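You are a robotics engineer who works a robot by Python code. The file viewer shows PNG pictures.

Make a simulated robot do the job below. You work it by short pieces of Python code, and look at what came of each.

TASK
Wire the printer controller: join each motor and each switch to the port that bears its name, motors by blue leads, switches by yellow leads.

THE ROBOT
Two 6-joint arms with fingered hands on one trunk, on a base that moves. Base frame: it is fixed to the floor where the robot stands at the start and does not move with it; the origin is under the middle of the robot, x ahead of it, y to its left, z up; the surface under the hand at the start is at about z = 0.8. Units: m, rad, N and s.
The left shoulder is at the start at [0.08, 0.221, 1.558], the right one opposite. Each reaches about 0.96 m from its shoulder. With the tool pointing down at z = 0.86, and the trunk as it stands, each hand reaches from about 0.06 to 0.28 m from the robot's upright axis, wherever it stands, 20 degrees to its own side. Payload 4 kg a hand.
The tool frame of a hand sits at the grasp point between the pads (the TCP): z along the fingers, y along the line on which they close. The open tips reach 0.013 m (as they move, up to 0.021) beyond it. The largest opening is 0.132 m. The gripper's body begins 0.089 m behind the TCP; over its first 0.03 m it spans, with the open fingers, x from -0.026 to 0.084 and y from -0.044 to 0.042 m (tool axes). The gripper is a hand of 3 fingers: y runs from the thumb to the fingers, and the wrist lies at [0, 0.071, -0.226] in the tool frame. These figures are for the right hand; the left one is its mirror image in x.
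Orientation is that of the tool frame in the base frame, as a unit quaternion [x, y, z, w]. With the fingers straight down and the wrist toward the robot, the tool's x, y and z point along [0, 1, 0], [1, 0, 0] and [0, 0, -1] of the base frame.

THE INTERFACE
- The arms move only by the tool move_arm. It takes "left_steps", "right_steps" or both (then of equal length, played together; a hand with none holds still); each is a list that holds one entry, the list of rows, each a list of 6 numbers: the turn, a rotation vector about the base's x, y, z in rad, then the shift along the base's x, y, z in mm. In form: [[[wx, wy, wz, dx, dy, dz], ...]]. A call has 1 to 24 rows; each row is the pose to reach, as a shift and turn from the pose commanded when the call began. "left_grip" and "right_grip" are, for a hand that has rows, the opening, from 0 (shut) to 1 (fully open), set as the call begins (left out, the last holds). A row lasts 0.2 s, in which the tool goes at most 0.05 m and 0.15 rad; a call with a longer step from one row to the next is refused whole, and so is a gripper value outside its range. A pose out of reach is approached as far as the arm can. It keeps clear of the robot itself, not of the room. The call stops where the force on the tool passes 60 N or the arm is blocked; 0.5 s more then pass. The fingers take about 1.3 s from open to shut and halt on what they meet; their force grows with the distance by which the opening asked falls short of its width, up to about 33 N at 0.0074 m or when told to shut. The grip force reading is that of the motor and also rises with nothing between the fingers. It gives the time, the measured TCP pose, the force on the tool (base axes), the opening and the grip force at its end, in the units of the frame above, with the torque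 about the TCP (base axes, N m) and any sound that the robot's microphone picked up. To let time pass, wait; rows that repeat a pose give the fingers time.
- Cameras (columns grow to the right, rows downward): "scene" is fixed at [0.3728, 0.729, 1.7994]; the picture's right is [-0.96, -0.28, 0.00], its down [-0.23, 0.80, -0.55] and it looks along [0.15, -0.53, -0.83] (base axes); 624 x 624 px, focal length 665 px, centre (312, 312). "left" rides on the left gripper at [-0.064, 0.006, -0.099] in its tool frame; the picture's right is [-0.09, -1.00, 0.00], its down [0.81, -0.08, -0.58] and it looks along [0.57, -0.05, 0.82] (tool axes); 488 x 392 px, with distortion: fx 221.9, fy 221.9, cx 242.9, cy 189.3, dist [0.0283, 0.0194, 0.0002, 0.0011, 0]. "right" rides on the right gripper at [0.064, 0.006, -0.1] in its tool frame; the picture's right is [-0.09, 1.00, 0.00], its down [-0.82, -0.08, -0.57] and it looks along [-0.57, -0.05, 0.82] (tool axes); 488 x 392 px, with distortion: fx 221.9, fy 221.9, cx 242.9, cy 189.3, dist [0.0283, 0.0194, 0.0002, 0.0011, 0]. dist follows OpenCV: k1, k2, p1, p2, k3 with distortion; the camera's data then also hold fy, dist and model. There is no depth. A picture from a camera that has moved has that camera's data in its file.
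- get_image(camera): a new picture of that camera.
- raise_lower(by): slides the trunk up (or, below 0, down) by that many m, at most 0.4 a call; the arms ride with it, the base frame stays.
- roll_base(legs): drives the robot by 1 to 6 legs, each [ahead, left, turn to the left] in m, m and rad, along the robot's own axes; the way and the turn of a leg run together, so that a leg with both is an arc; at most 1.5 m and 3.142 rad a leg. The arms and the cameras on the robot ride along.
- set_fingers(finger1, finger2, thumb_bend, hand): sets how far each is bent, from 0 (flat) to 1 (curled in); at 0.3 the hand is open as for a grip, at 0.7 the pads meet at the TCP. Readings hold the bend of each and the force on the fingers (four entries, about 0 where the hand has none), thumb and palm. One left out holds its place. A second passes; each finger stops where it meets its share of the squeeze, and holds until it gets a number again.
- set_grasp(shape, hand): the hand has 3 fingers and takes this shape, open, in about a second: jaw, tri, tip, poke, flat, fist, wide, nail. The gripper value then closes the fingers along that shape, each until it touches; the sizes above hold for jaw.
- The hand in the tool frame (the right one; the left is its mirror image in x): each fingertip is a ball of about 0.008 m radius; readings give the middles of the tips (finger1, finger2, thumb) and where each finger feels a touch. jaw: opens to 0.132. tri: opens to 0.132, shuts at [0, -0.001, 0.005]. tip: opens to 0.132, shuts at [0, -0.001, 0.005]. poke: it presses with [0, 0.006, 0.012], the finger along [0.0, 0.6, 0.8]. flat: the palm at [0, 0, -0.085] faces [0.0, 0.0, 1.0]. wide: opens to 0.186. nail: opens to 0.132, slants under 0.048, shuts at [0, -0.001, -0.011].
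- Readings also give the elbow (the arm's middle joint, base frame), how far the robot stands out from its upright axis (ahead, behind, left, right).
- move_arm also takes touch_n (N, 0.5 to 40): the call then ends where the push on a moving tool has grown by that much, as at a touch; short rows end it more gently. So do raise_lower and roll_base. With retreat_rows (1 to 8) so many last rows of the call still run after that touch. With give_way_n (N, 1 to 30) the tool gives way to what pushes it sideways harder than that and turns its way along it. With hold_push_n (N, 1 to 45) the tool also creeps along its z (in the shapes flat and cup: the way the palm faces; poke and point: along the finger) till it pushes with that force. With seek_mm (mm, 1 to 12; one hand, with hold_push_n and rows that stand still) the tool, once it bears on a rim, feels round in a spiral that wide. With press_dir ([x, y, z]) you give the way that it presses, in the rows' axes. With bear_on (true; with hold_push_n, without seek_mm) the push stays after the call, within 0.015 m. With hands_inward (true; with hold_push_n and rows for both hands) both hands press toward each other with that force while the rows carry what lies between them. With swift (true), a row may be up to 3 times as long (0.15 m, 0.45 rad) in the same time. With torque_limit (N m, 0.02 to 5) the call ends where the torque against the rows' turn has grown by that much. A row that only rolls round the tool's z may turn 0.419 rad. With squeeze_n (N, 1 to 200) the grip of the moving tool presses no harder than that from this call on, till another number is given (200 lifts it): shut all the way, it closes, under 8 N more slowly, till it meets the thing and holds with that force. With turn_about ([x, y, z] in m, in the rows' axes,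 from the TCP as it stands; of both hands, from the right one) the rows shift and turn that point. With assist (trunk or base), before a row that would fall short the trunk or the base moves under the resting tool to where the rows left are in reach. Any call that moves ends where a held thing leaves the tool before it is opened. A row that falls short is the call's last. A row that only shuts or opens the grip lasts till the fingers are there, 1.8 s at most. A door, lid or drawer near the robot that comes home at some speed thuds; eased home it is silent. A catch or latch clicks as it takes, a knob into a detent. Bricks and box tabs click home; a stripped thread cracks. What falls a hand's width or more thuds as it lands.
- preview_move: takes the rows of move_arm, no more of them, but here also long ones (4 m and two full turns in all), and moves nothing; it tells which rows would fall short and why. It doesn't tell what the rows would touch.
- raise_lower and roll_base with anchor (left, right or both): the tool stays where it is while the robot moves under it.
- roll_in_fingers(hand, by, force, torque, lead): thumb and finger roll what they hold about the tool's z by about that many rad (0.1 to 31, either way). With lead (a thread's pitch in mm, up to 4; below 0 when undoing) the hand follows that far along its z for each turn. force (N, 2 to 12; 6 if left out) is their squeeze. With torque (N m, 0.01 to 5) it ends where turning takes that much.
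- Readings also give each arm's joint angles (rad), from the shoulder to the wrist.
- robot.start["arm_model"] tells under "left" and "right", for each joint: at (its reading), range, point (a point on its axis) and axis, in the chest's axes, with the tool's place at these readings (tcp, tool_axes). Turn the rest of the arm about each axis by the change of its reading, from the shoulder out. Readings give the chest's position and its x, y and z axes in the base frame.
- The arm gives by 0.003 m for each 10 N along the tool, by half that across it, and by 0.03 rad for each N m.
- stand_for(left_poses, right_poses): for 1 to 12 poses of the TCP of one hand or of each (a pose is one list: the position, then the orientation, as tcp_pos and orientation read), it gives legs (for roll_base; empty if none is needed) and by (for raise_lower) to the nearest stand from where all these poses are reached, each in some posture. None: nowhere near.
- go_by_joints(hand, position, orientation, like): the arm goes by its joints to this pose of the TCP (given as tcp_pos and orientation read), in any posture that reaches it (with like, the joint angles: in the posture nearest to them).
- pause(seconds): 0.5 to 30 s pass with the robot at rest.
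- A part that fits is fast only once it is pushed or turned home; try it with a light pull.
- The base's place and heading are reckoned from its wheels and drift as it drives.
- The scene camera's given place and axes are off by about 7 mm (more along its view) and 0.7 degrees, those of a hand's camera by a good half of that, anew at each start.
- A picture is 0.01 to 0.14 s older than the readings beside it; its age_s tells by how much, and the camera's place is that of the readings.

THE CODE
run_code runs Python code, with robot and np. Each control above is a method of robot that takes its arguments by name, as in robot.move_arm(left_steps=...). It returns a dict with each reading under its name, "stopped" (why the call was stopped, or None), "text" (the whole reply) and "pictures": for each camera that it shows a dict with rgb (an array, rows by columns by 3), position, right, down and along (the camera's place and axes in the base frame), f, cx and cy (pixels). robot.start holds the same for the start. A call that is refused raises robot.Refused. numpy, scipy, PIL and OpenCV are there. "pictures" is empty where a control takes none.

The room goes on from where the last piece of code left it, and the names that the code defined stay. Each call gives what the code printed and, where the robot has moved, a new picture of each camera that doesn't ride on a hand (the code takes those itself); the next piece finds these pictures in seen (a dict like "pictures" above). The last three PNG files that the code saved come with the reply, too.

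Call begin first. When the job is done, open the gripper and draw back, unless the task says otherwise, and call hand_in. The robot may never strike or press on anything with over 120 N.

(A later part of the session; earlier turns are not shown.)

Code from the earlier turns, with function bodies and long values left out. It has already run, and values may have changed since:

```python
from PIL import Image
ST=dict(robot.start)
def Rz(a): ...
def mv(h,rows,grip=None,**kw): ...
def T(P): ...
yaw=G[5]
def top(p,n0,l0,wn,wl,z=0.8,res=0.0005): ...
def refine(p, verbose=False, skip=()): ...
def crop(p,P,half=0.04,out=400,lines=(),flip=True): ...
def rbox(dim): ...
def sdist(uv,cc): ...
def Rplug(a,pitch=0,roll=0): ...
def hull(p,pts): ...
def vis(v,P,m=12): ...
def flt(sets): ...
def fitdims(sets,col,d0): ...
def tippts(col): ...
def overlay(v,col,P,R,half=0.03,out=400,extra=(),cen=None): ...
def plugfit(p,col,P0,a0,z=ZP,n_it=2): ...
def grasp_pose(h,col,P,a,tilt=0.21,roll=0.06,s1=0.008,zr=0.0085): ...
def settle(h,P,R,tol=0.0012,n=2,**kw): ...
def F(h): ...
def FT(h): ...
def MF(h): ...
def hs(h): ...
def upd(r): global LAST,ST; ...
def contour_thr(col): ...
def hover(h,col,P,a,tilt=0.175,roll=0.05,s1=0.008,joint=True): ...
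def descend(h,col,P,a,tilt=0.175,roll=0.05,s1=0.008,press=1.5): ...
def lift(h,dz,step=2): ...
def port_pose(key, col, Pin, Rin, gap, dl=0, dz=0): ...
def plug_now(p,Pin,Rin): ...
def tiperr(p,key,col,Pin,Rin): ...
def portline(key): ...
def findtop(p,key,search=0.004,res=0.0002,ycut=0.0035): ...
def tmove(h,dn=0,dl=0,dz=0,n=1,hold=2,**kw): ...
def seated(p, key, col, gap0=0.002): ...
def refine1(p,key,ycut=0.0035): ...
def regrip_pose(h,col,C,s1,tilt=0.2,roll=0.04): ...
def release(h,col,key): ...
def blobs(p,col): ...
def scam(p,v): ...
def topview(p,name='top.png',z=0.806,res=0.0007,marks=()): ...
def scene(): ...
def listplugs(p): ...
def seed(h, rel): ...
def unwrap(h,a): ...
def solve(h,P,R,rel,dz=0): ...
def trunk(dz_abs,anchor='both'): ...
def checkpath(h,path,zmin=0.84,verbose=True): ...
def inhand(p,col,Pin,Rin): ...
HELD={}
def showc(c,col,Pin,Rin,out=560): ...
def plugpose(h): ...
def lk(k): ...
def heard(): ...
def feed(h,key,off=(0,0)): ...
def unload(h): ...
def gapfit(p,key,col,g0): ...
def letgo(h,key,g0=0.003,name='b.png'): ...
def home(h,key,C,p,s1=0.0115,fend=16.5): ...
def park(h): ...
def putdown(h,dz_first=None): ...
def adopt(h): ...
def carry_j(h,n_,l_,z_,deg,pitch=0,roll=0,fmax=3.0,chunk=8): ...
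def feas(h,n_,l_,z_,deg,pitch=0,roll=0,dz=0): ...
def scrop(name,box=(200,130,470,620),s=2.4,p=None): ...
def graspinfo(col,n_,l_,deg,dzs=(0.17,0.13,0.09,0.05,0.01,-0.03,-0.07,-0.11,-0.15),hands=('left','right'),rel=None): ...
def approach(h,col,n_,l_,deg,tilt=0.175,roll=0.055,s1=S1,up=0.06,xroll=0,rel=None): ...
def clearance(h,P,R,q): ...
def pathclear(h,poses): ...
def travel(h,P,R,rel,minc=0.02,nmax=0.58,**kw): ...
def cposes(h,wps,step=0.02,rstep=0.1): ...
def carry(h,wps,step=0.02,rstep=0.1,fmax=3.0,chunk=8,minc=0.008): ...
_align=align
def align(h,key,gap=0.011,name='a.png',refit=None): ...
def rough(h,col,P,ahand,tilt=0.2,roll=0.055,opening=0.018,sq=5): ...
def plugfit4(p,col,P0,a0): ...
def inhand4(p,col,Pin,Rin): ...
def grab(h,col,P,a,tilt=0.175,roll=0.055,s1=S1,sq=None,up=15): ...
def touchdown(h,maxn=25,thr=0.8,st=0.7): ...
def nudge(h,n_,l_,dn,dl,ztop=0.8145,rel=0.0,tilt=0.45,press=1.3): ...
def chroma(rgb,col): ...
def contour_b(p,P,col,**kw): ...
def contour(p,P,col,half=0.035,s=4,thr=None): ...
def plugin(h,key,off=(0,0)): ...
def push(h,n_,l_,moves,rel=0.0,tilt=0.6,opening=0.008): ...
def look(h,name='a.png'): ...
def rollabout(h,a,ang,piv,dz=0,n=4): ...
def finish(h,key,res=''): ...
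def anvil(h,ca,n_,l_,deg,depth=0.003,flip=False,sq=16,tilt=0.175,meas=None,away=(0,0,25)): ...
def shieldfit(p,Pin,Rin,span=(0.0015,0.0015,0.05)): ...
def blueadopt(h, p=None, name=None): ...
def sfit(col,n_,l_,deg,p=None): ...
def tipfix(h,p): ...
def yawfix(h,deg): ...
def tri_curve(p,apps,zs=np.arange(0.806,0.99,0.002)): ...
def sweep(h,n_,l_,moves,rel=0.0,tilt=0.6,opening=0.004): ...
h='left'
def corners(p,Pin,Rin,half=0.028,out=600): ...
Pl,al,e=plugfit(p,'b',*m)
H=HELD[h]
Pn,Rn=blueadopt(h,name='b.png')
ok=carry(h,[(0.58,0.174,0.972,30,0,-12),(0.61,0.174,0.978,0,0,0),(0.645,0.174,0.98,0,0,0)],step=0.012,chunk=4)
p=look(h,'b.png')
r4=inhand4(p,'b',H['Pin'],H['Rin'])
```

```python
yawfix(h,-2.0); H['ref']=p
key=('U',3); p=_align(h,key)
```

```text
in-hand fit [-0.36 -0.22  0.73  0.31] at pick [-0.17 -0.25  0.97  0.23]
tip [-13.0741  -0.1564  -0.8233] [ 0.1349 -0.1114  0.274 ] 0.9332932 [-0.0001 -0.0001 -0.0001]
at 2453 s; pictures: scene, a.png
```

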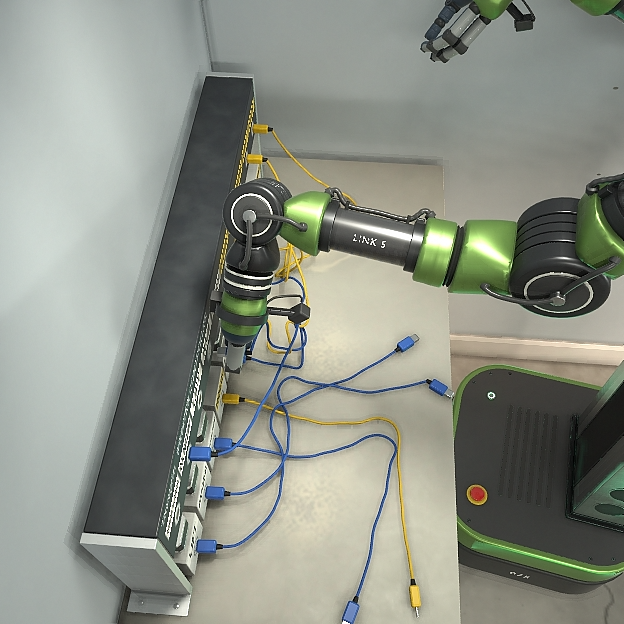

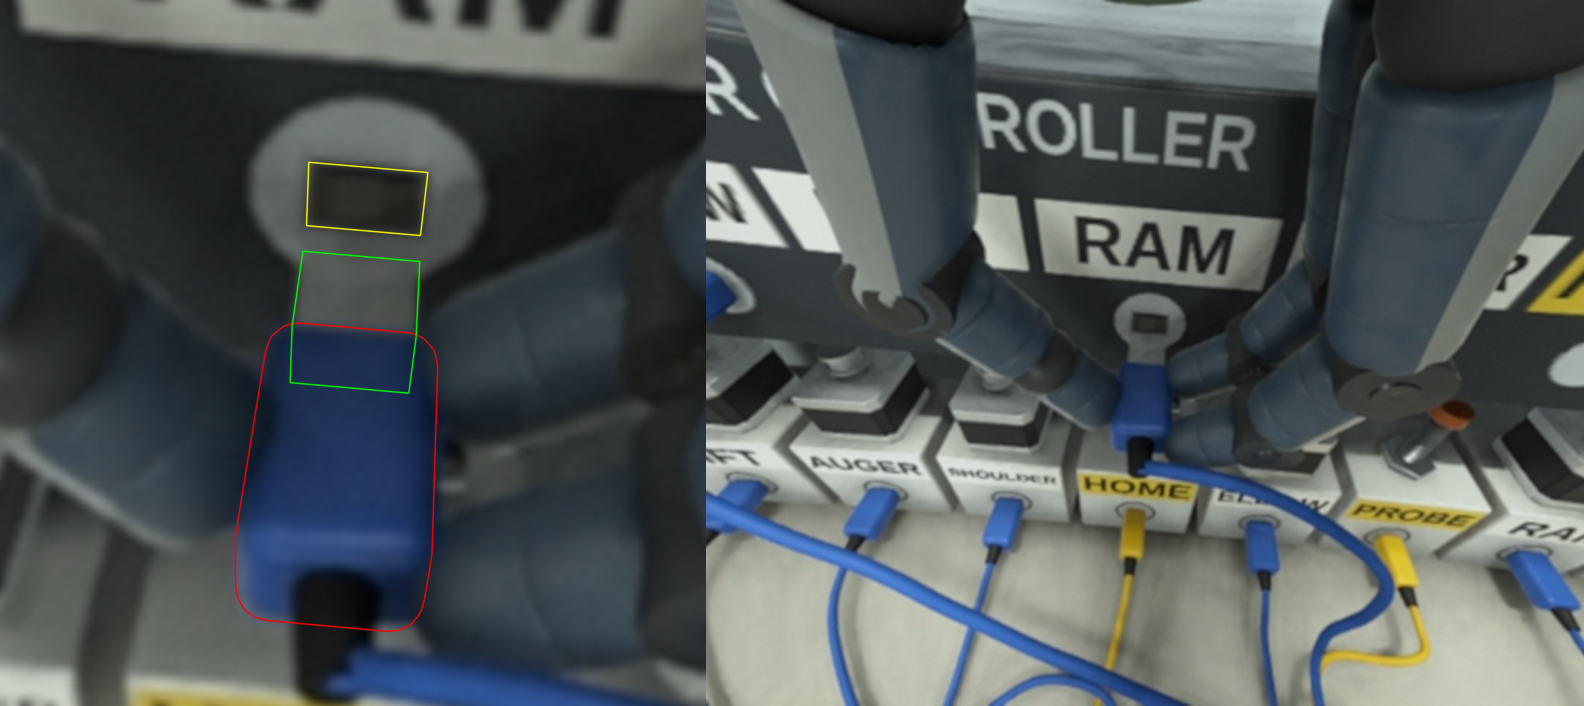

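```python
print(plugin(h,key))
```

```text
tip [-7.7 -0.7 -1.1] [-0.3  0.5 -0.2] 0.91315264
tip [-6.7  0.1  0.1] 0.86134046
deep -1:0.3 0:1.2 1:2.9 2:3.4 3:4.6 4:3.6 5:4.7 6:6.0 7:6.4 8:7.9 9:8.8 10:9.5 11:10.8 tcp n 0.6788 [9.9, 11.3, 0.0, 0.1, 20.9, 0.0]
in hand now [-1.2 -0.3  0.   0.4]
gap,lat [ 4.2 -0.2] 0.27 0.9828254
regrip corr [ 0.6 -1.4  0.8]
[6.4, 6.8, 0.0, 0.1, 13.2, 0.0] [-0.4 -0.2 -0. ]
>>> heard: snap
snap 2.7 4.4(-2.2,0.1) 7.7 9.3 10.6 11.7 12.8 9.2* 10.8 11.9(-2.7,-0.1) 12.4(-3.2,0.2) 13.9(-2.1,-0.1) 15.2(-2.6,-0.3) 17.4(-2.1,0.2) tcp n 0.6744 [13.9, 11.3, 0.0, 0.0, 19.9, 0.0]
gap,lat [0.  0.2] 0.39 0.97143877
True
at 2494 s; pictures: scene, b.png
```

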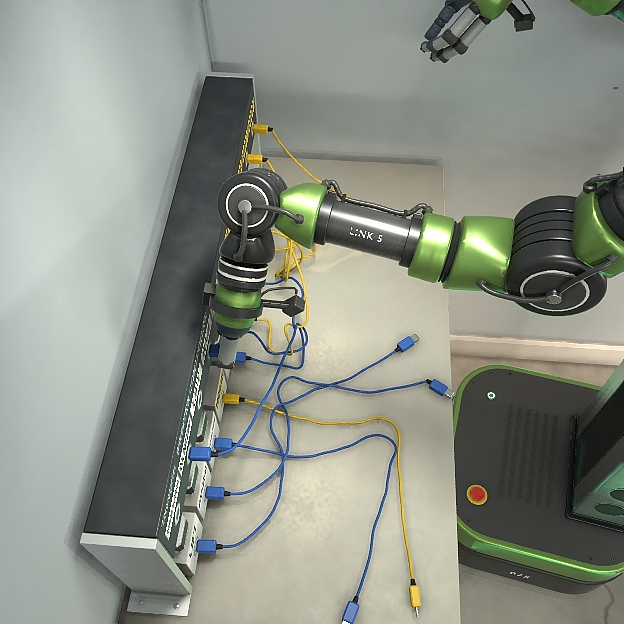

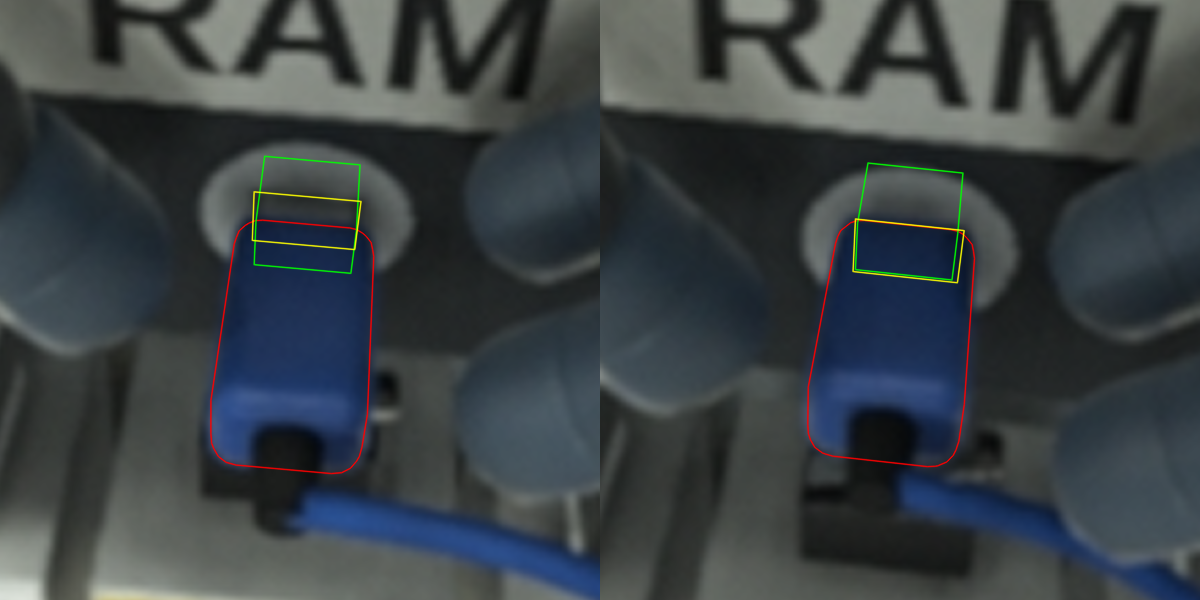

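```python
tmove(h,-5,0,18,n=3,hold=0); tmove(h,-25,0,15,n=3,hold=0); tmove(h,-65,0,12,n=4,hold=0); park('left')
sc=scene(); topview(sc); listplugs(sc); scrop('b.png',(200,280,480,560),4)
```

```text
b [[0.688, -0.071], [0.401, 0.038], [0.687, 0.088], [0.347, 0.117], [0.686, 0.247], [0.687, 0.324], [0.687, 0.403], [0.474, 0.474]]
y [[0.687, -0.307], [0.688, -0.229], [0.627, -0.217], [0.623, -0.153], [0.688, -0.15], [0.606, -0.125], [0.688, 0.008], [0.688, 0.166], [0.386, 0.446]]
at 2500 s; pictures: scene, top.png, b.png
```

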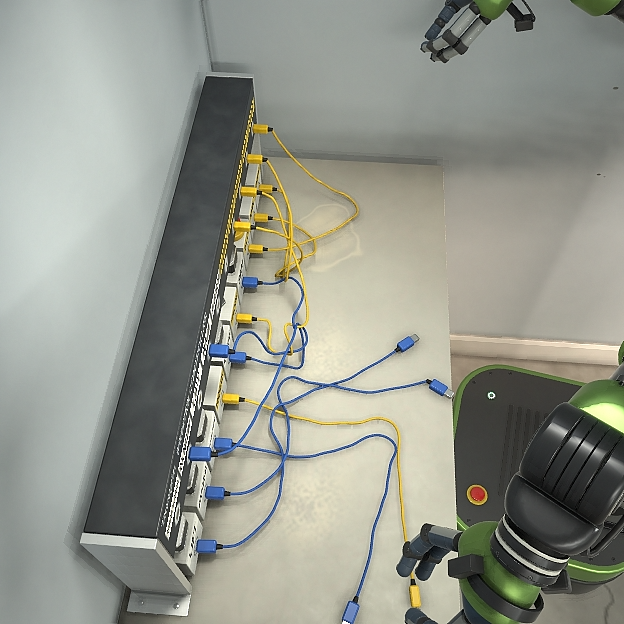

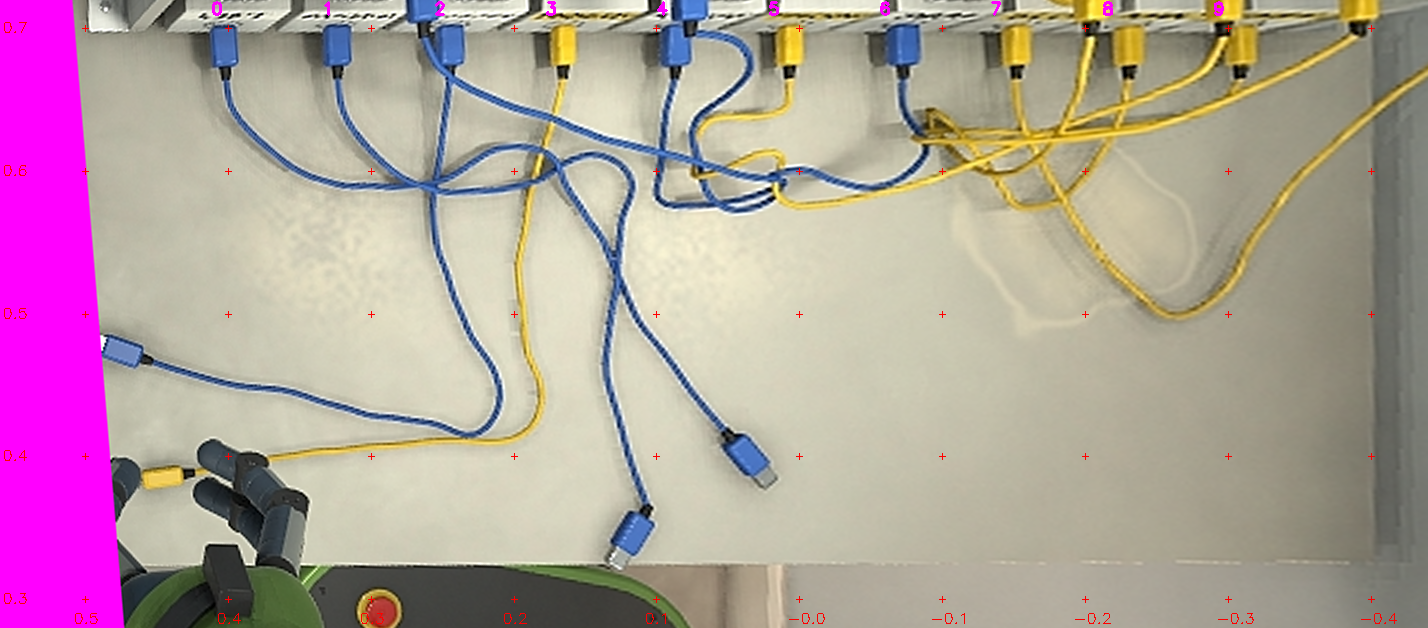

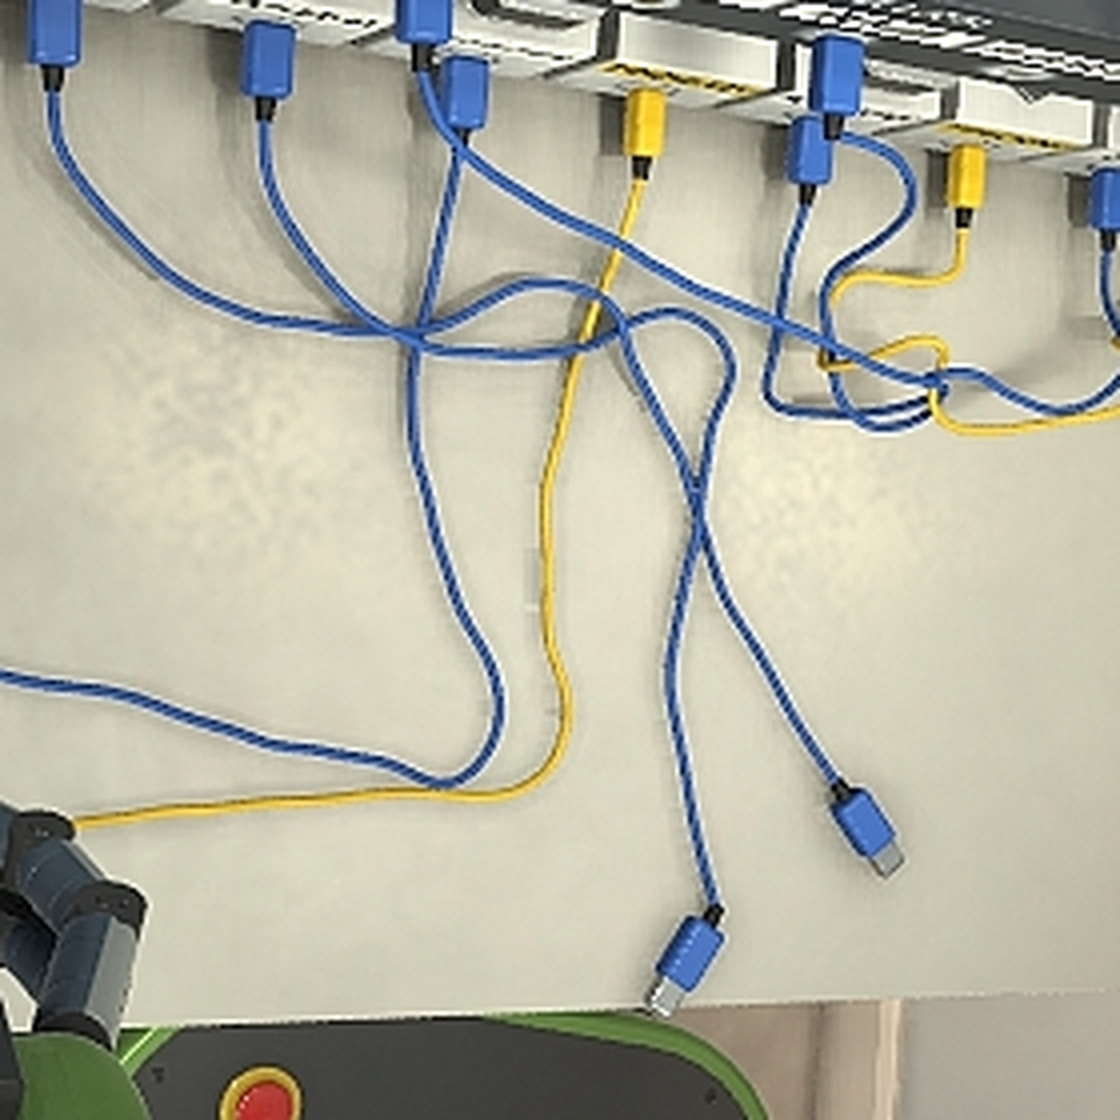

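```python
m=sfit('b',0.347,0.117,152); ml=sfit('b',0.401,0.038,215); print(ST['chest position'])
P,a=approach(h,'b',*T(m[0])[:2],np.degrees(m[1]-yaw),xroll=0.05)
```

```text
scene fit [0.3468 0.1175] 151.6 0.35
scene fit [0.401  0.0379] 224.3 0.37
[0.0014, 0.0012, 1.5679]
plug [0.3462 0.1185 0.8082] 147.8 0.31
plug [0.3463 0.1186 0.8082] 147.54446462995324 0.23591583374782488
at 2510 s; pictures: scene, a.png
```

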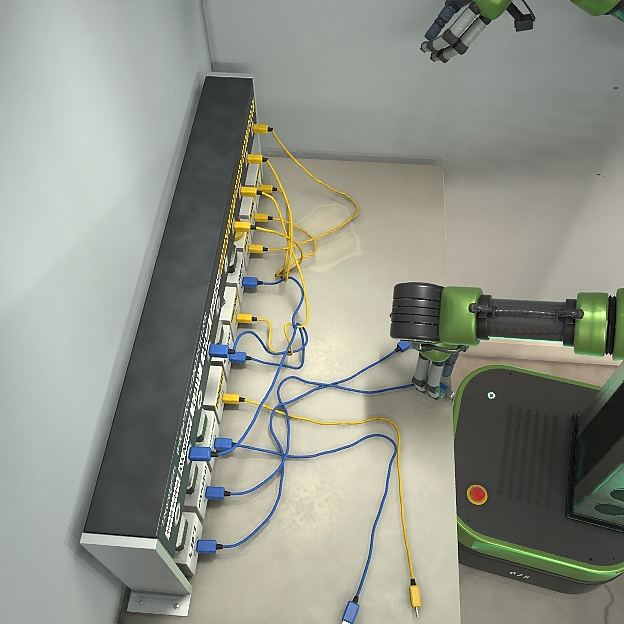

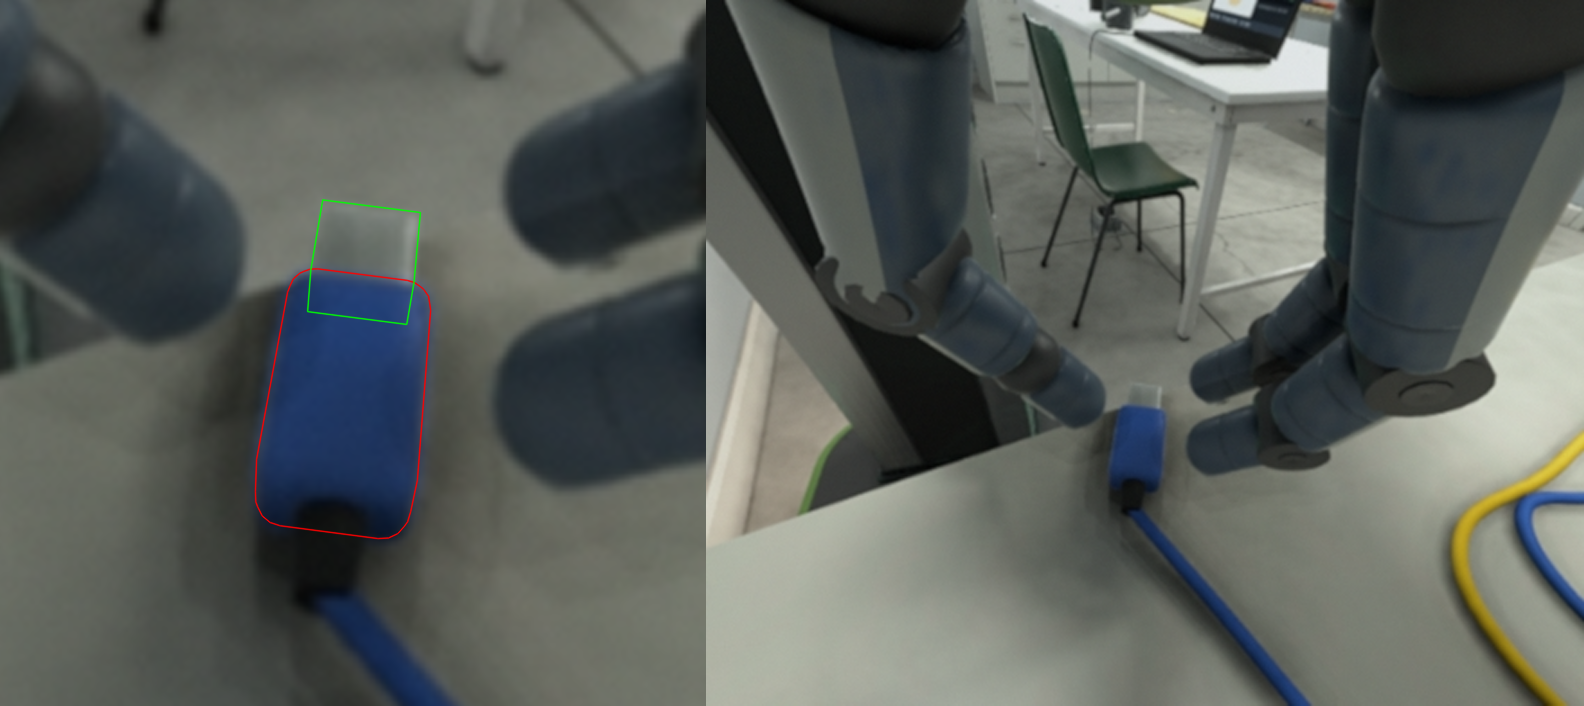

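```python
ok=grab(h,'b',P,a,up=20); print(ok)
if ok:
    adopt(h); H=HELD[h]
    ok=carry(h,[(0.39,0.10,0.832,175,0,0),(0.452,0.082,0.83,212,0,0)],step=0.01,chunk=5)
    p=look(h); Pb,ab,e=plugfit(p,'b',Pl,al); print(T(Pb),np.degrees(ab-yaw),e,T(Pl),np.degrees(al-yaw))
    Image.fromarray(overlay(p,'b',Pb,Rplug(ab),out=500,half=0.04)).save('c.png')
```

```text
down: z-err -0.4 [0.1, 0.0, 0.0, 0.0, 3.1, 0.1] [None, None, [-0.0045, -0.0226, 0.0141]]
Pin [ 1.7022 -0.6024  8.1819] off [-0.3149 -0.5915  0.2905] dyaw 0.4 pitch 2.4 0.19
Pin [ 1.8436 -0.8774  8.4926] pitch 2.1 [0.1, 0.0, 0.0, 0.0, 3.6, 0.1]
0.0135 [2.6, 3.0, 0.0, 0.0, 5.7, 0.0] [[-0.012, 0.0081, 0.004], [0.0102, 0.0077, 0.0054], [-0.0002, -0.0091, 0.0037]]
moved in hand [ 0.2567 -0.0317  2.2462  0.5825  0.2313]
True
carried; joint margin 0.35, clearance 0.061 table, max force 1.2
in hand [ 0.3076 -0.3443 -0.5101  0.7607] [2.6, 2.9, 0.1, 0.0, 5.7, 0.1] 0.0135
[0.4011 0.0379 0.8082] 219.501773663269 0.11098313387751091 [0.4006 0.0392 0.8082] 220.0921174693579
at 2526 s; pictures: scene, b.png, a.png, c.png
```

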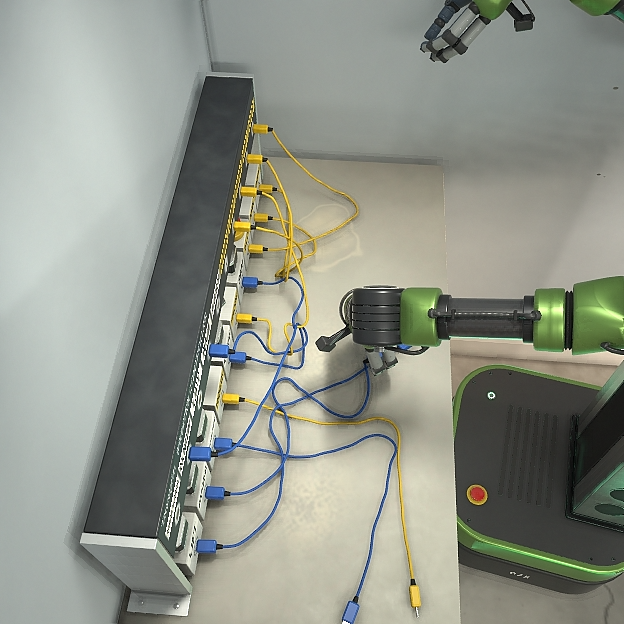

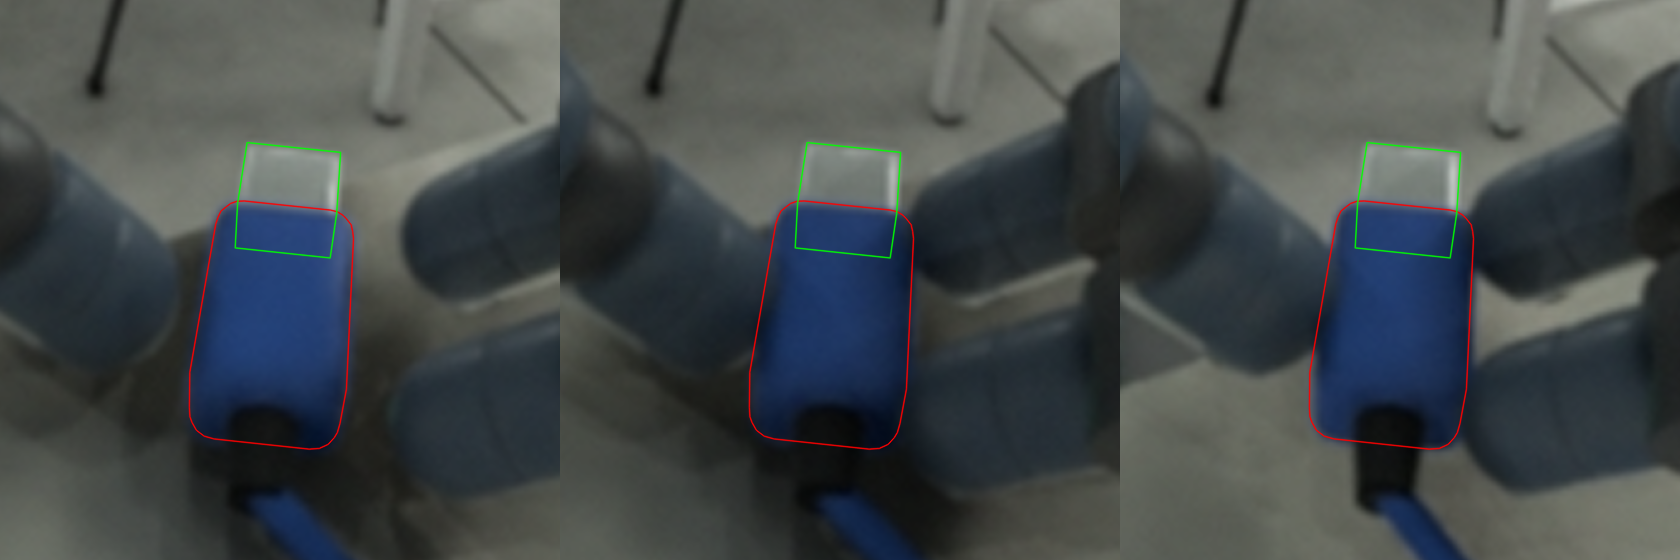

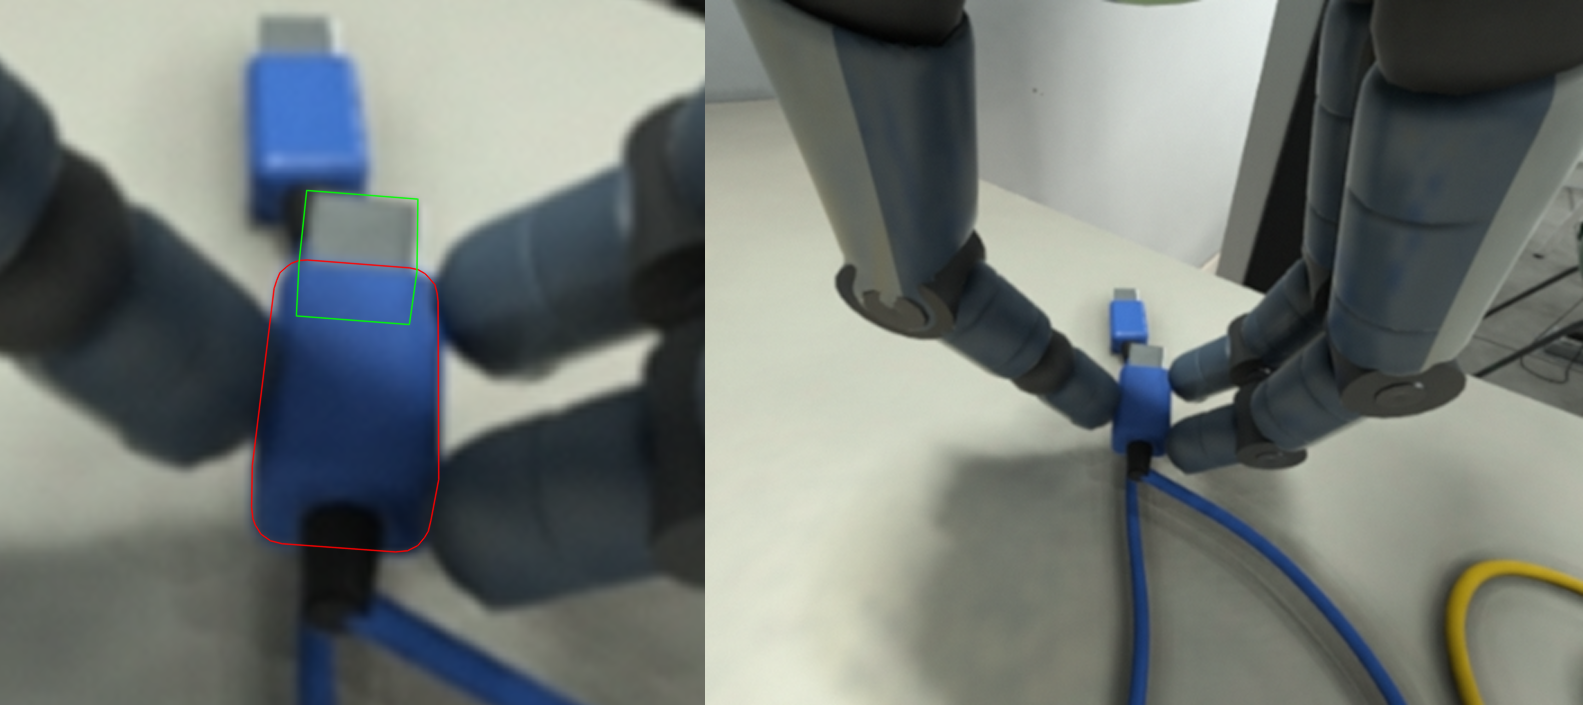

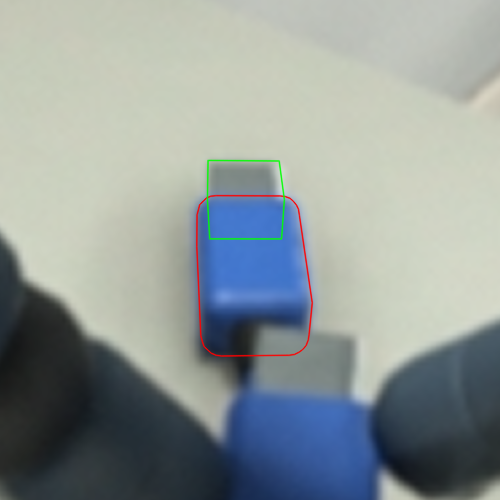

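```python
ok=anvil(h,'b',0,0,0,meas=(Pb,ab),away=(20,15,25)); print(ok)
H=HELD[h]; Pn,Rn=blueadopt(h,name='b.png'); print(Pn*1000,H['Pin']*1000,np.degrees(H['rel']))
```

```text
0.1:-0.2 0.1:0.5 -1.6:0.9 -2.1:2.6 -1.7:4.0 -2.9:2.2 -2.8:0.9 -4.0:2.0 [1.0, 1.5, 0.0, 0.0, 2.9, 0.0] [[-0.0104, 0.008, 0.0039], [0.0108, 0.007, 0.0054], [-0.0003, -0.0081, 0.0043]]
Pin [ 2.6337 -0.6966  5.1395] was [ 2.0499 -0.848   8.5305] fz 1.36
0.0108 [4.6, 4.9, 0.0, 0.0, 9.5, 0.0] [[-0.0111, 0.0096, 0.0051], [0.0105, 0.0075, 0.005], [-0.0003, -0.0086, 0.0044]]
fit4 [ 0.1437 -0.507  -1.9393 -4.4742  0.2678]
fit [ 0.6663 -0.4592 -1.8907  0.3233]
True
body fit [-0.    0.    0.    0.32] tip shift -0.5 1.05 yaw 3.2 score 31.2
[ 2.8477 -0.2377  5.1969] [ 3.31   -0.2734  5.2749] 212.0
at 2542 s; pictures: scene, c.png, b.png
```

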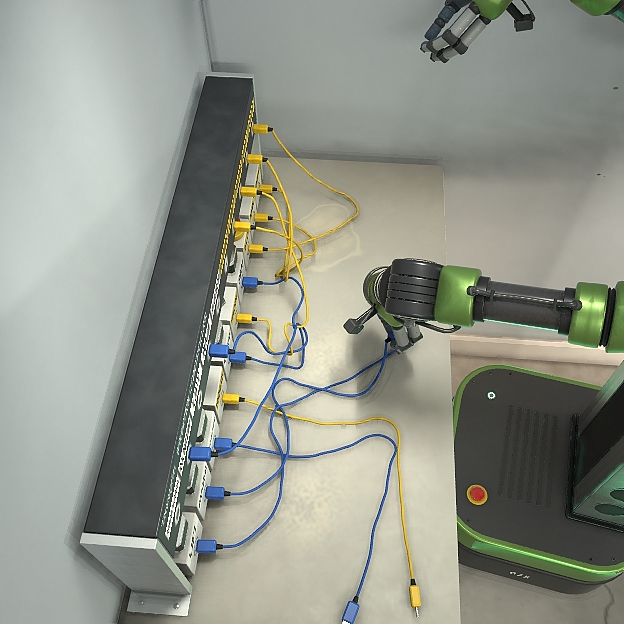

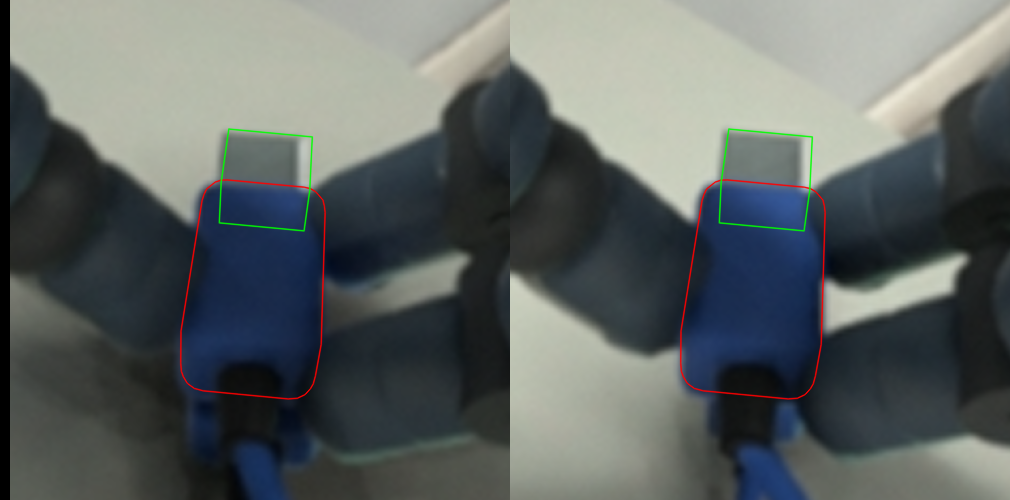

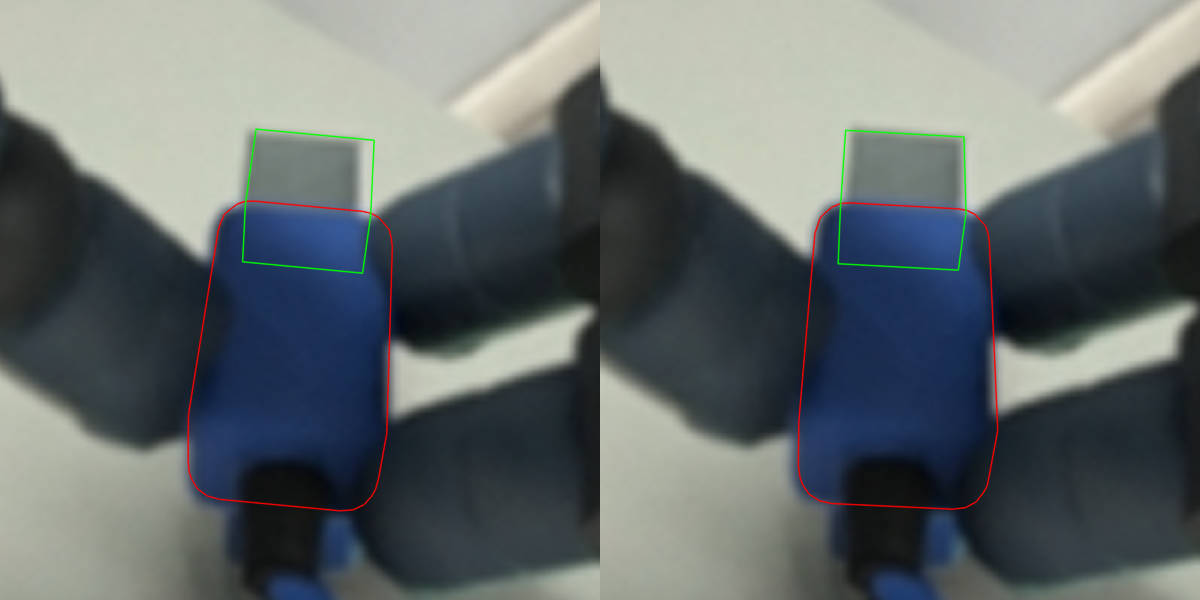

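```python
H['Pin']=(H['Pin']+Pn)/2; H['Rin']=H['Rin']@Rz(np.radians(1.2)); H['rel']=np.radians(219.5)
mv(h,[[0]*6]*4,grip=0,squeeze_n=21); H['sq']=21; p=look(h); H['ref']=p
ok=carry(h,[(0.43,0.07,0.885,175,0,0),(0.46,0.085,0.92,125,0,-18),(0.50,0.09,0.95,70,0,-27)],step=0.012,chunk=4)
upd(robot.pause(seconds=0.6)); print(T(MF(h))); p=look(h)
sc=scene(); scrop('b.png',(200,280,480,560),4)
```

```text
in hand [ 0.3075  0.2333 -1.6684  0.3633] [6.5, 6.5, 0.0, 0.1, 12.9, 0.0] 0.011
carried; joint margin 0.09, clearance 0.090 table, max force 1.3
[-0.0067  0.1235 -0.05  ]
in hand [4.6581 1.1893 5.8606 2.1533] [6.9, 6.1, 0.0, 0.0, 13.2, 0.1] 0.0107
at 2554 s; pictures: scene, a.png, b.png
```

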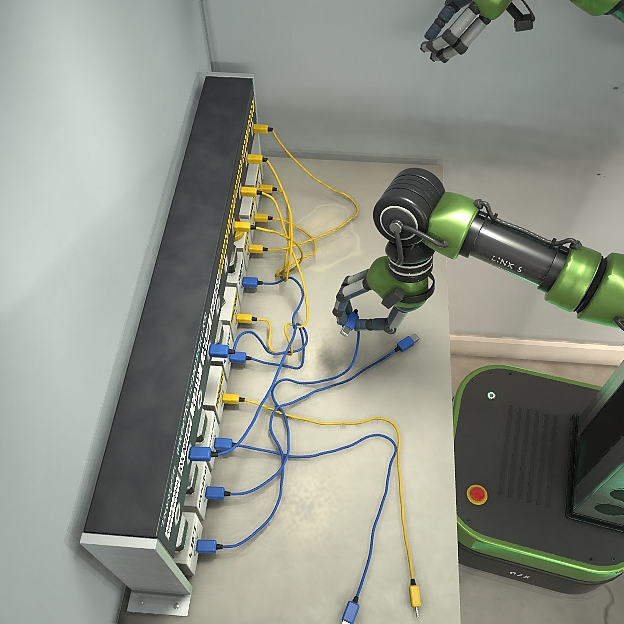

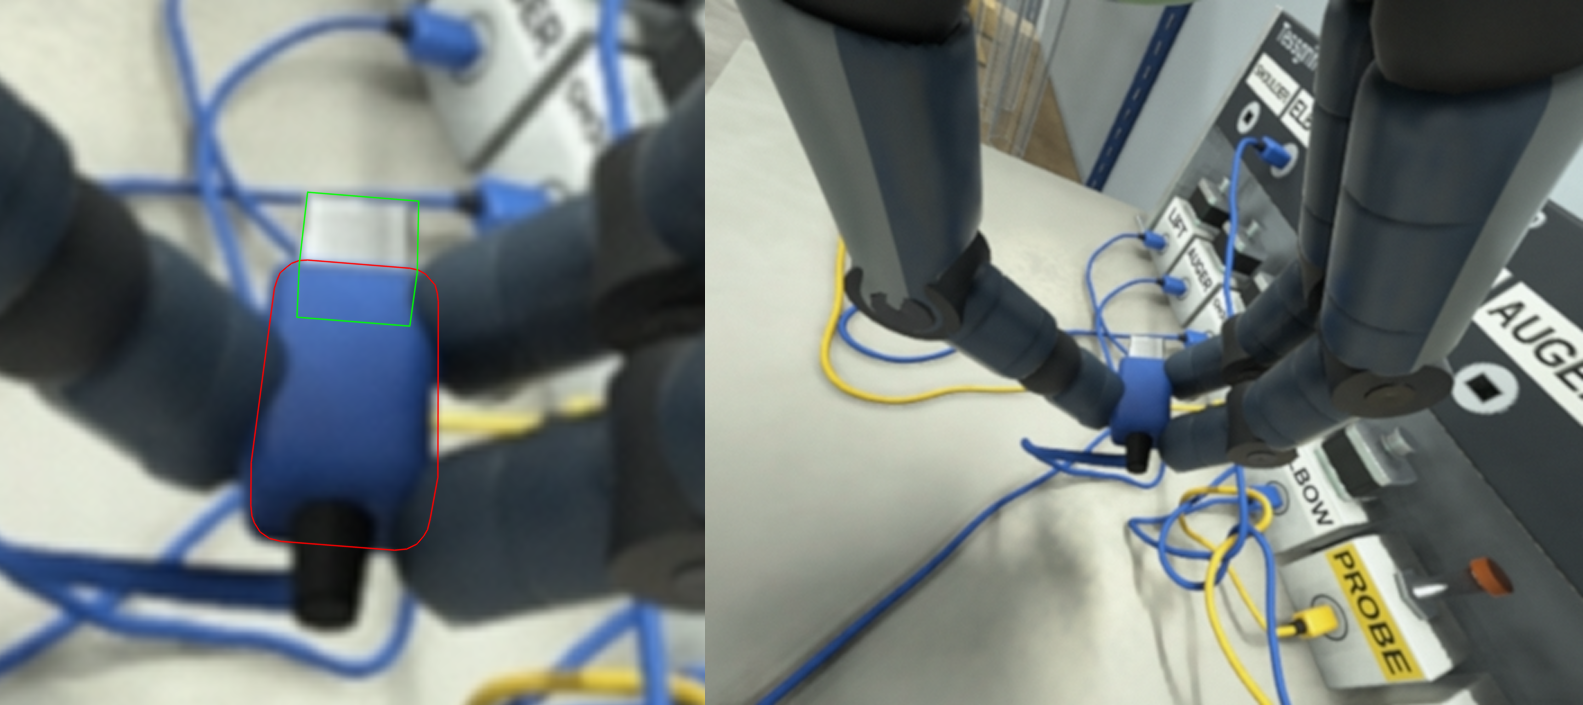

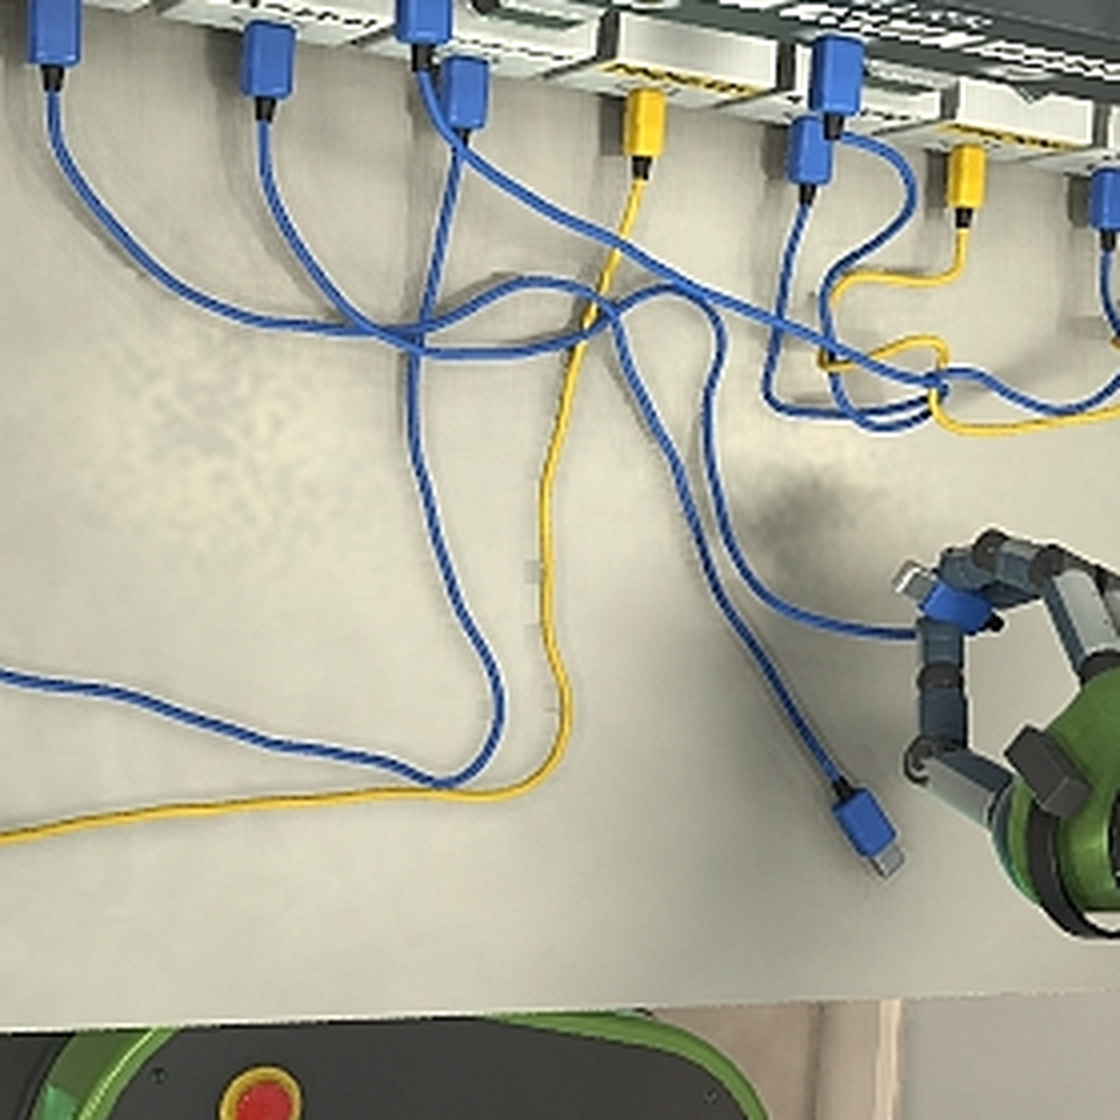

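```python
print([feas(h,0.684,0.096,0.979,0,dz=d-(ST['chest position'][2]-1.41)) for d in (0.17,0.15,0.12,0.09)],ST['chest position'])
ok=carry(h,[(0.55,0.096,0.972,25,0,-12),(0.60,0.096,0.98,0,0,0),(0.645,0.096,0.98,0,0,0)],step=0.012,chunk=4)
upd(robot.pause(seconds=0.6)); print(T(MF(h))); p=look(h,'b.png')
r4=inhand4(p,'b',H['Pin'],H['Rin']); print(r4[1]); print(shieldfit(p,H['Pin'],H['Rin']))
Image.fromarray(np.hstack([corners(H['ref'],H['Pin'],H['Rin']),corners(p,H['Pin'],H['Rin']),corners(p,*r4[0])])).save('a.png')
```

```text
[np.float64(0.45), np.float64(0.4), np.float64(0.33), np.float64(0.26)] [0.0014, -0.0002, 1.5682]
carried; joint margin 0.10, clearance 0.037 panel, max force 1.2
[ 0.1394 -0.0167 -0.06  ]
in hand [-0.57    0.6013 -2.5287  0.2477] [6.8, 6.0, 0.0, 0.0, 13.0, 0.1] 0.0107
[-0.4947  0.6255 -2.4106  1.1163  0.2383]
(np.float32(26.947876), np.float64(0.0), np.float64(0.00030000000000000014))
at 2561 s; pictures: scene, b.png, a.png
```

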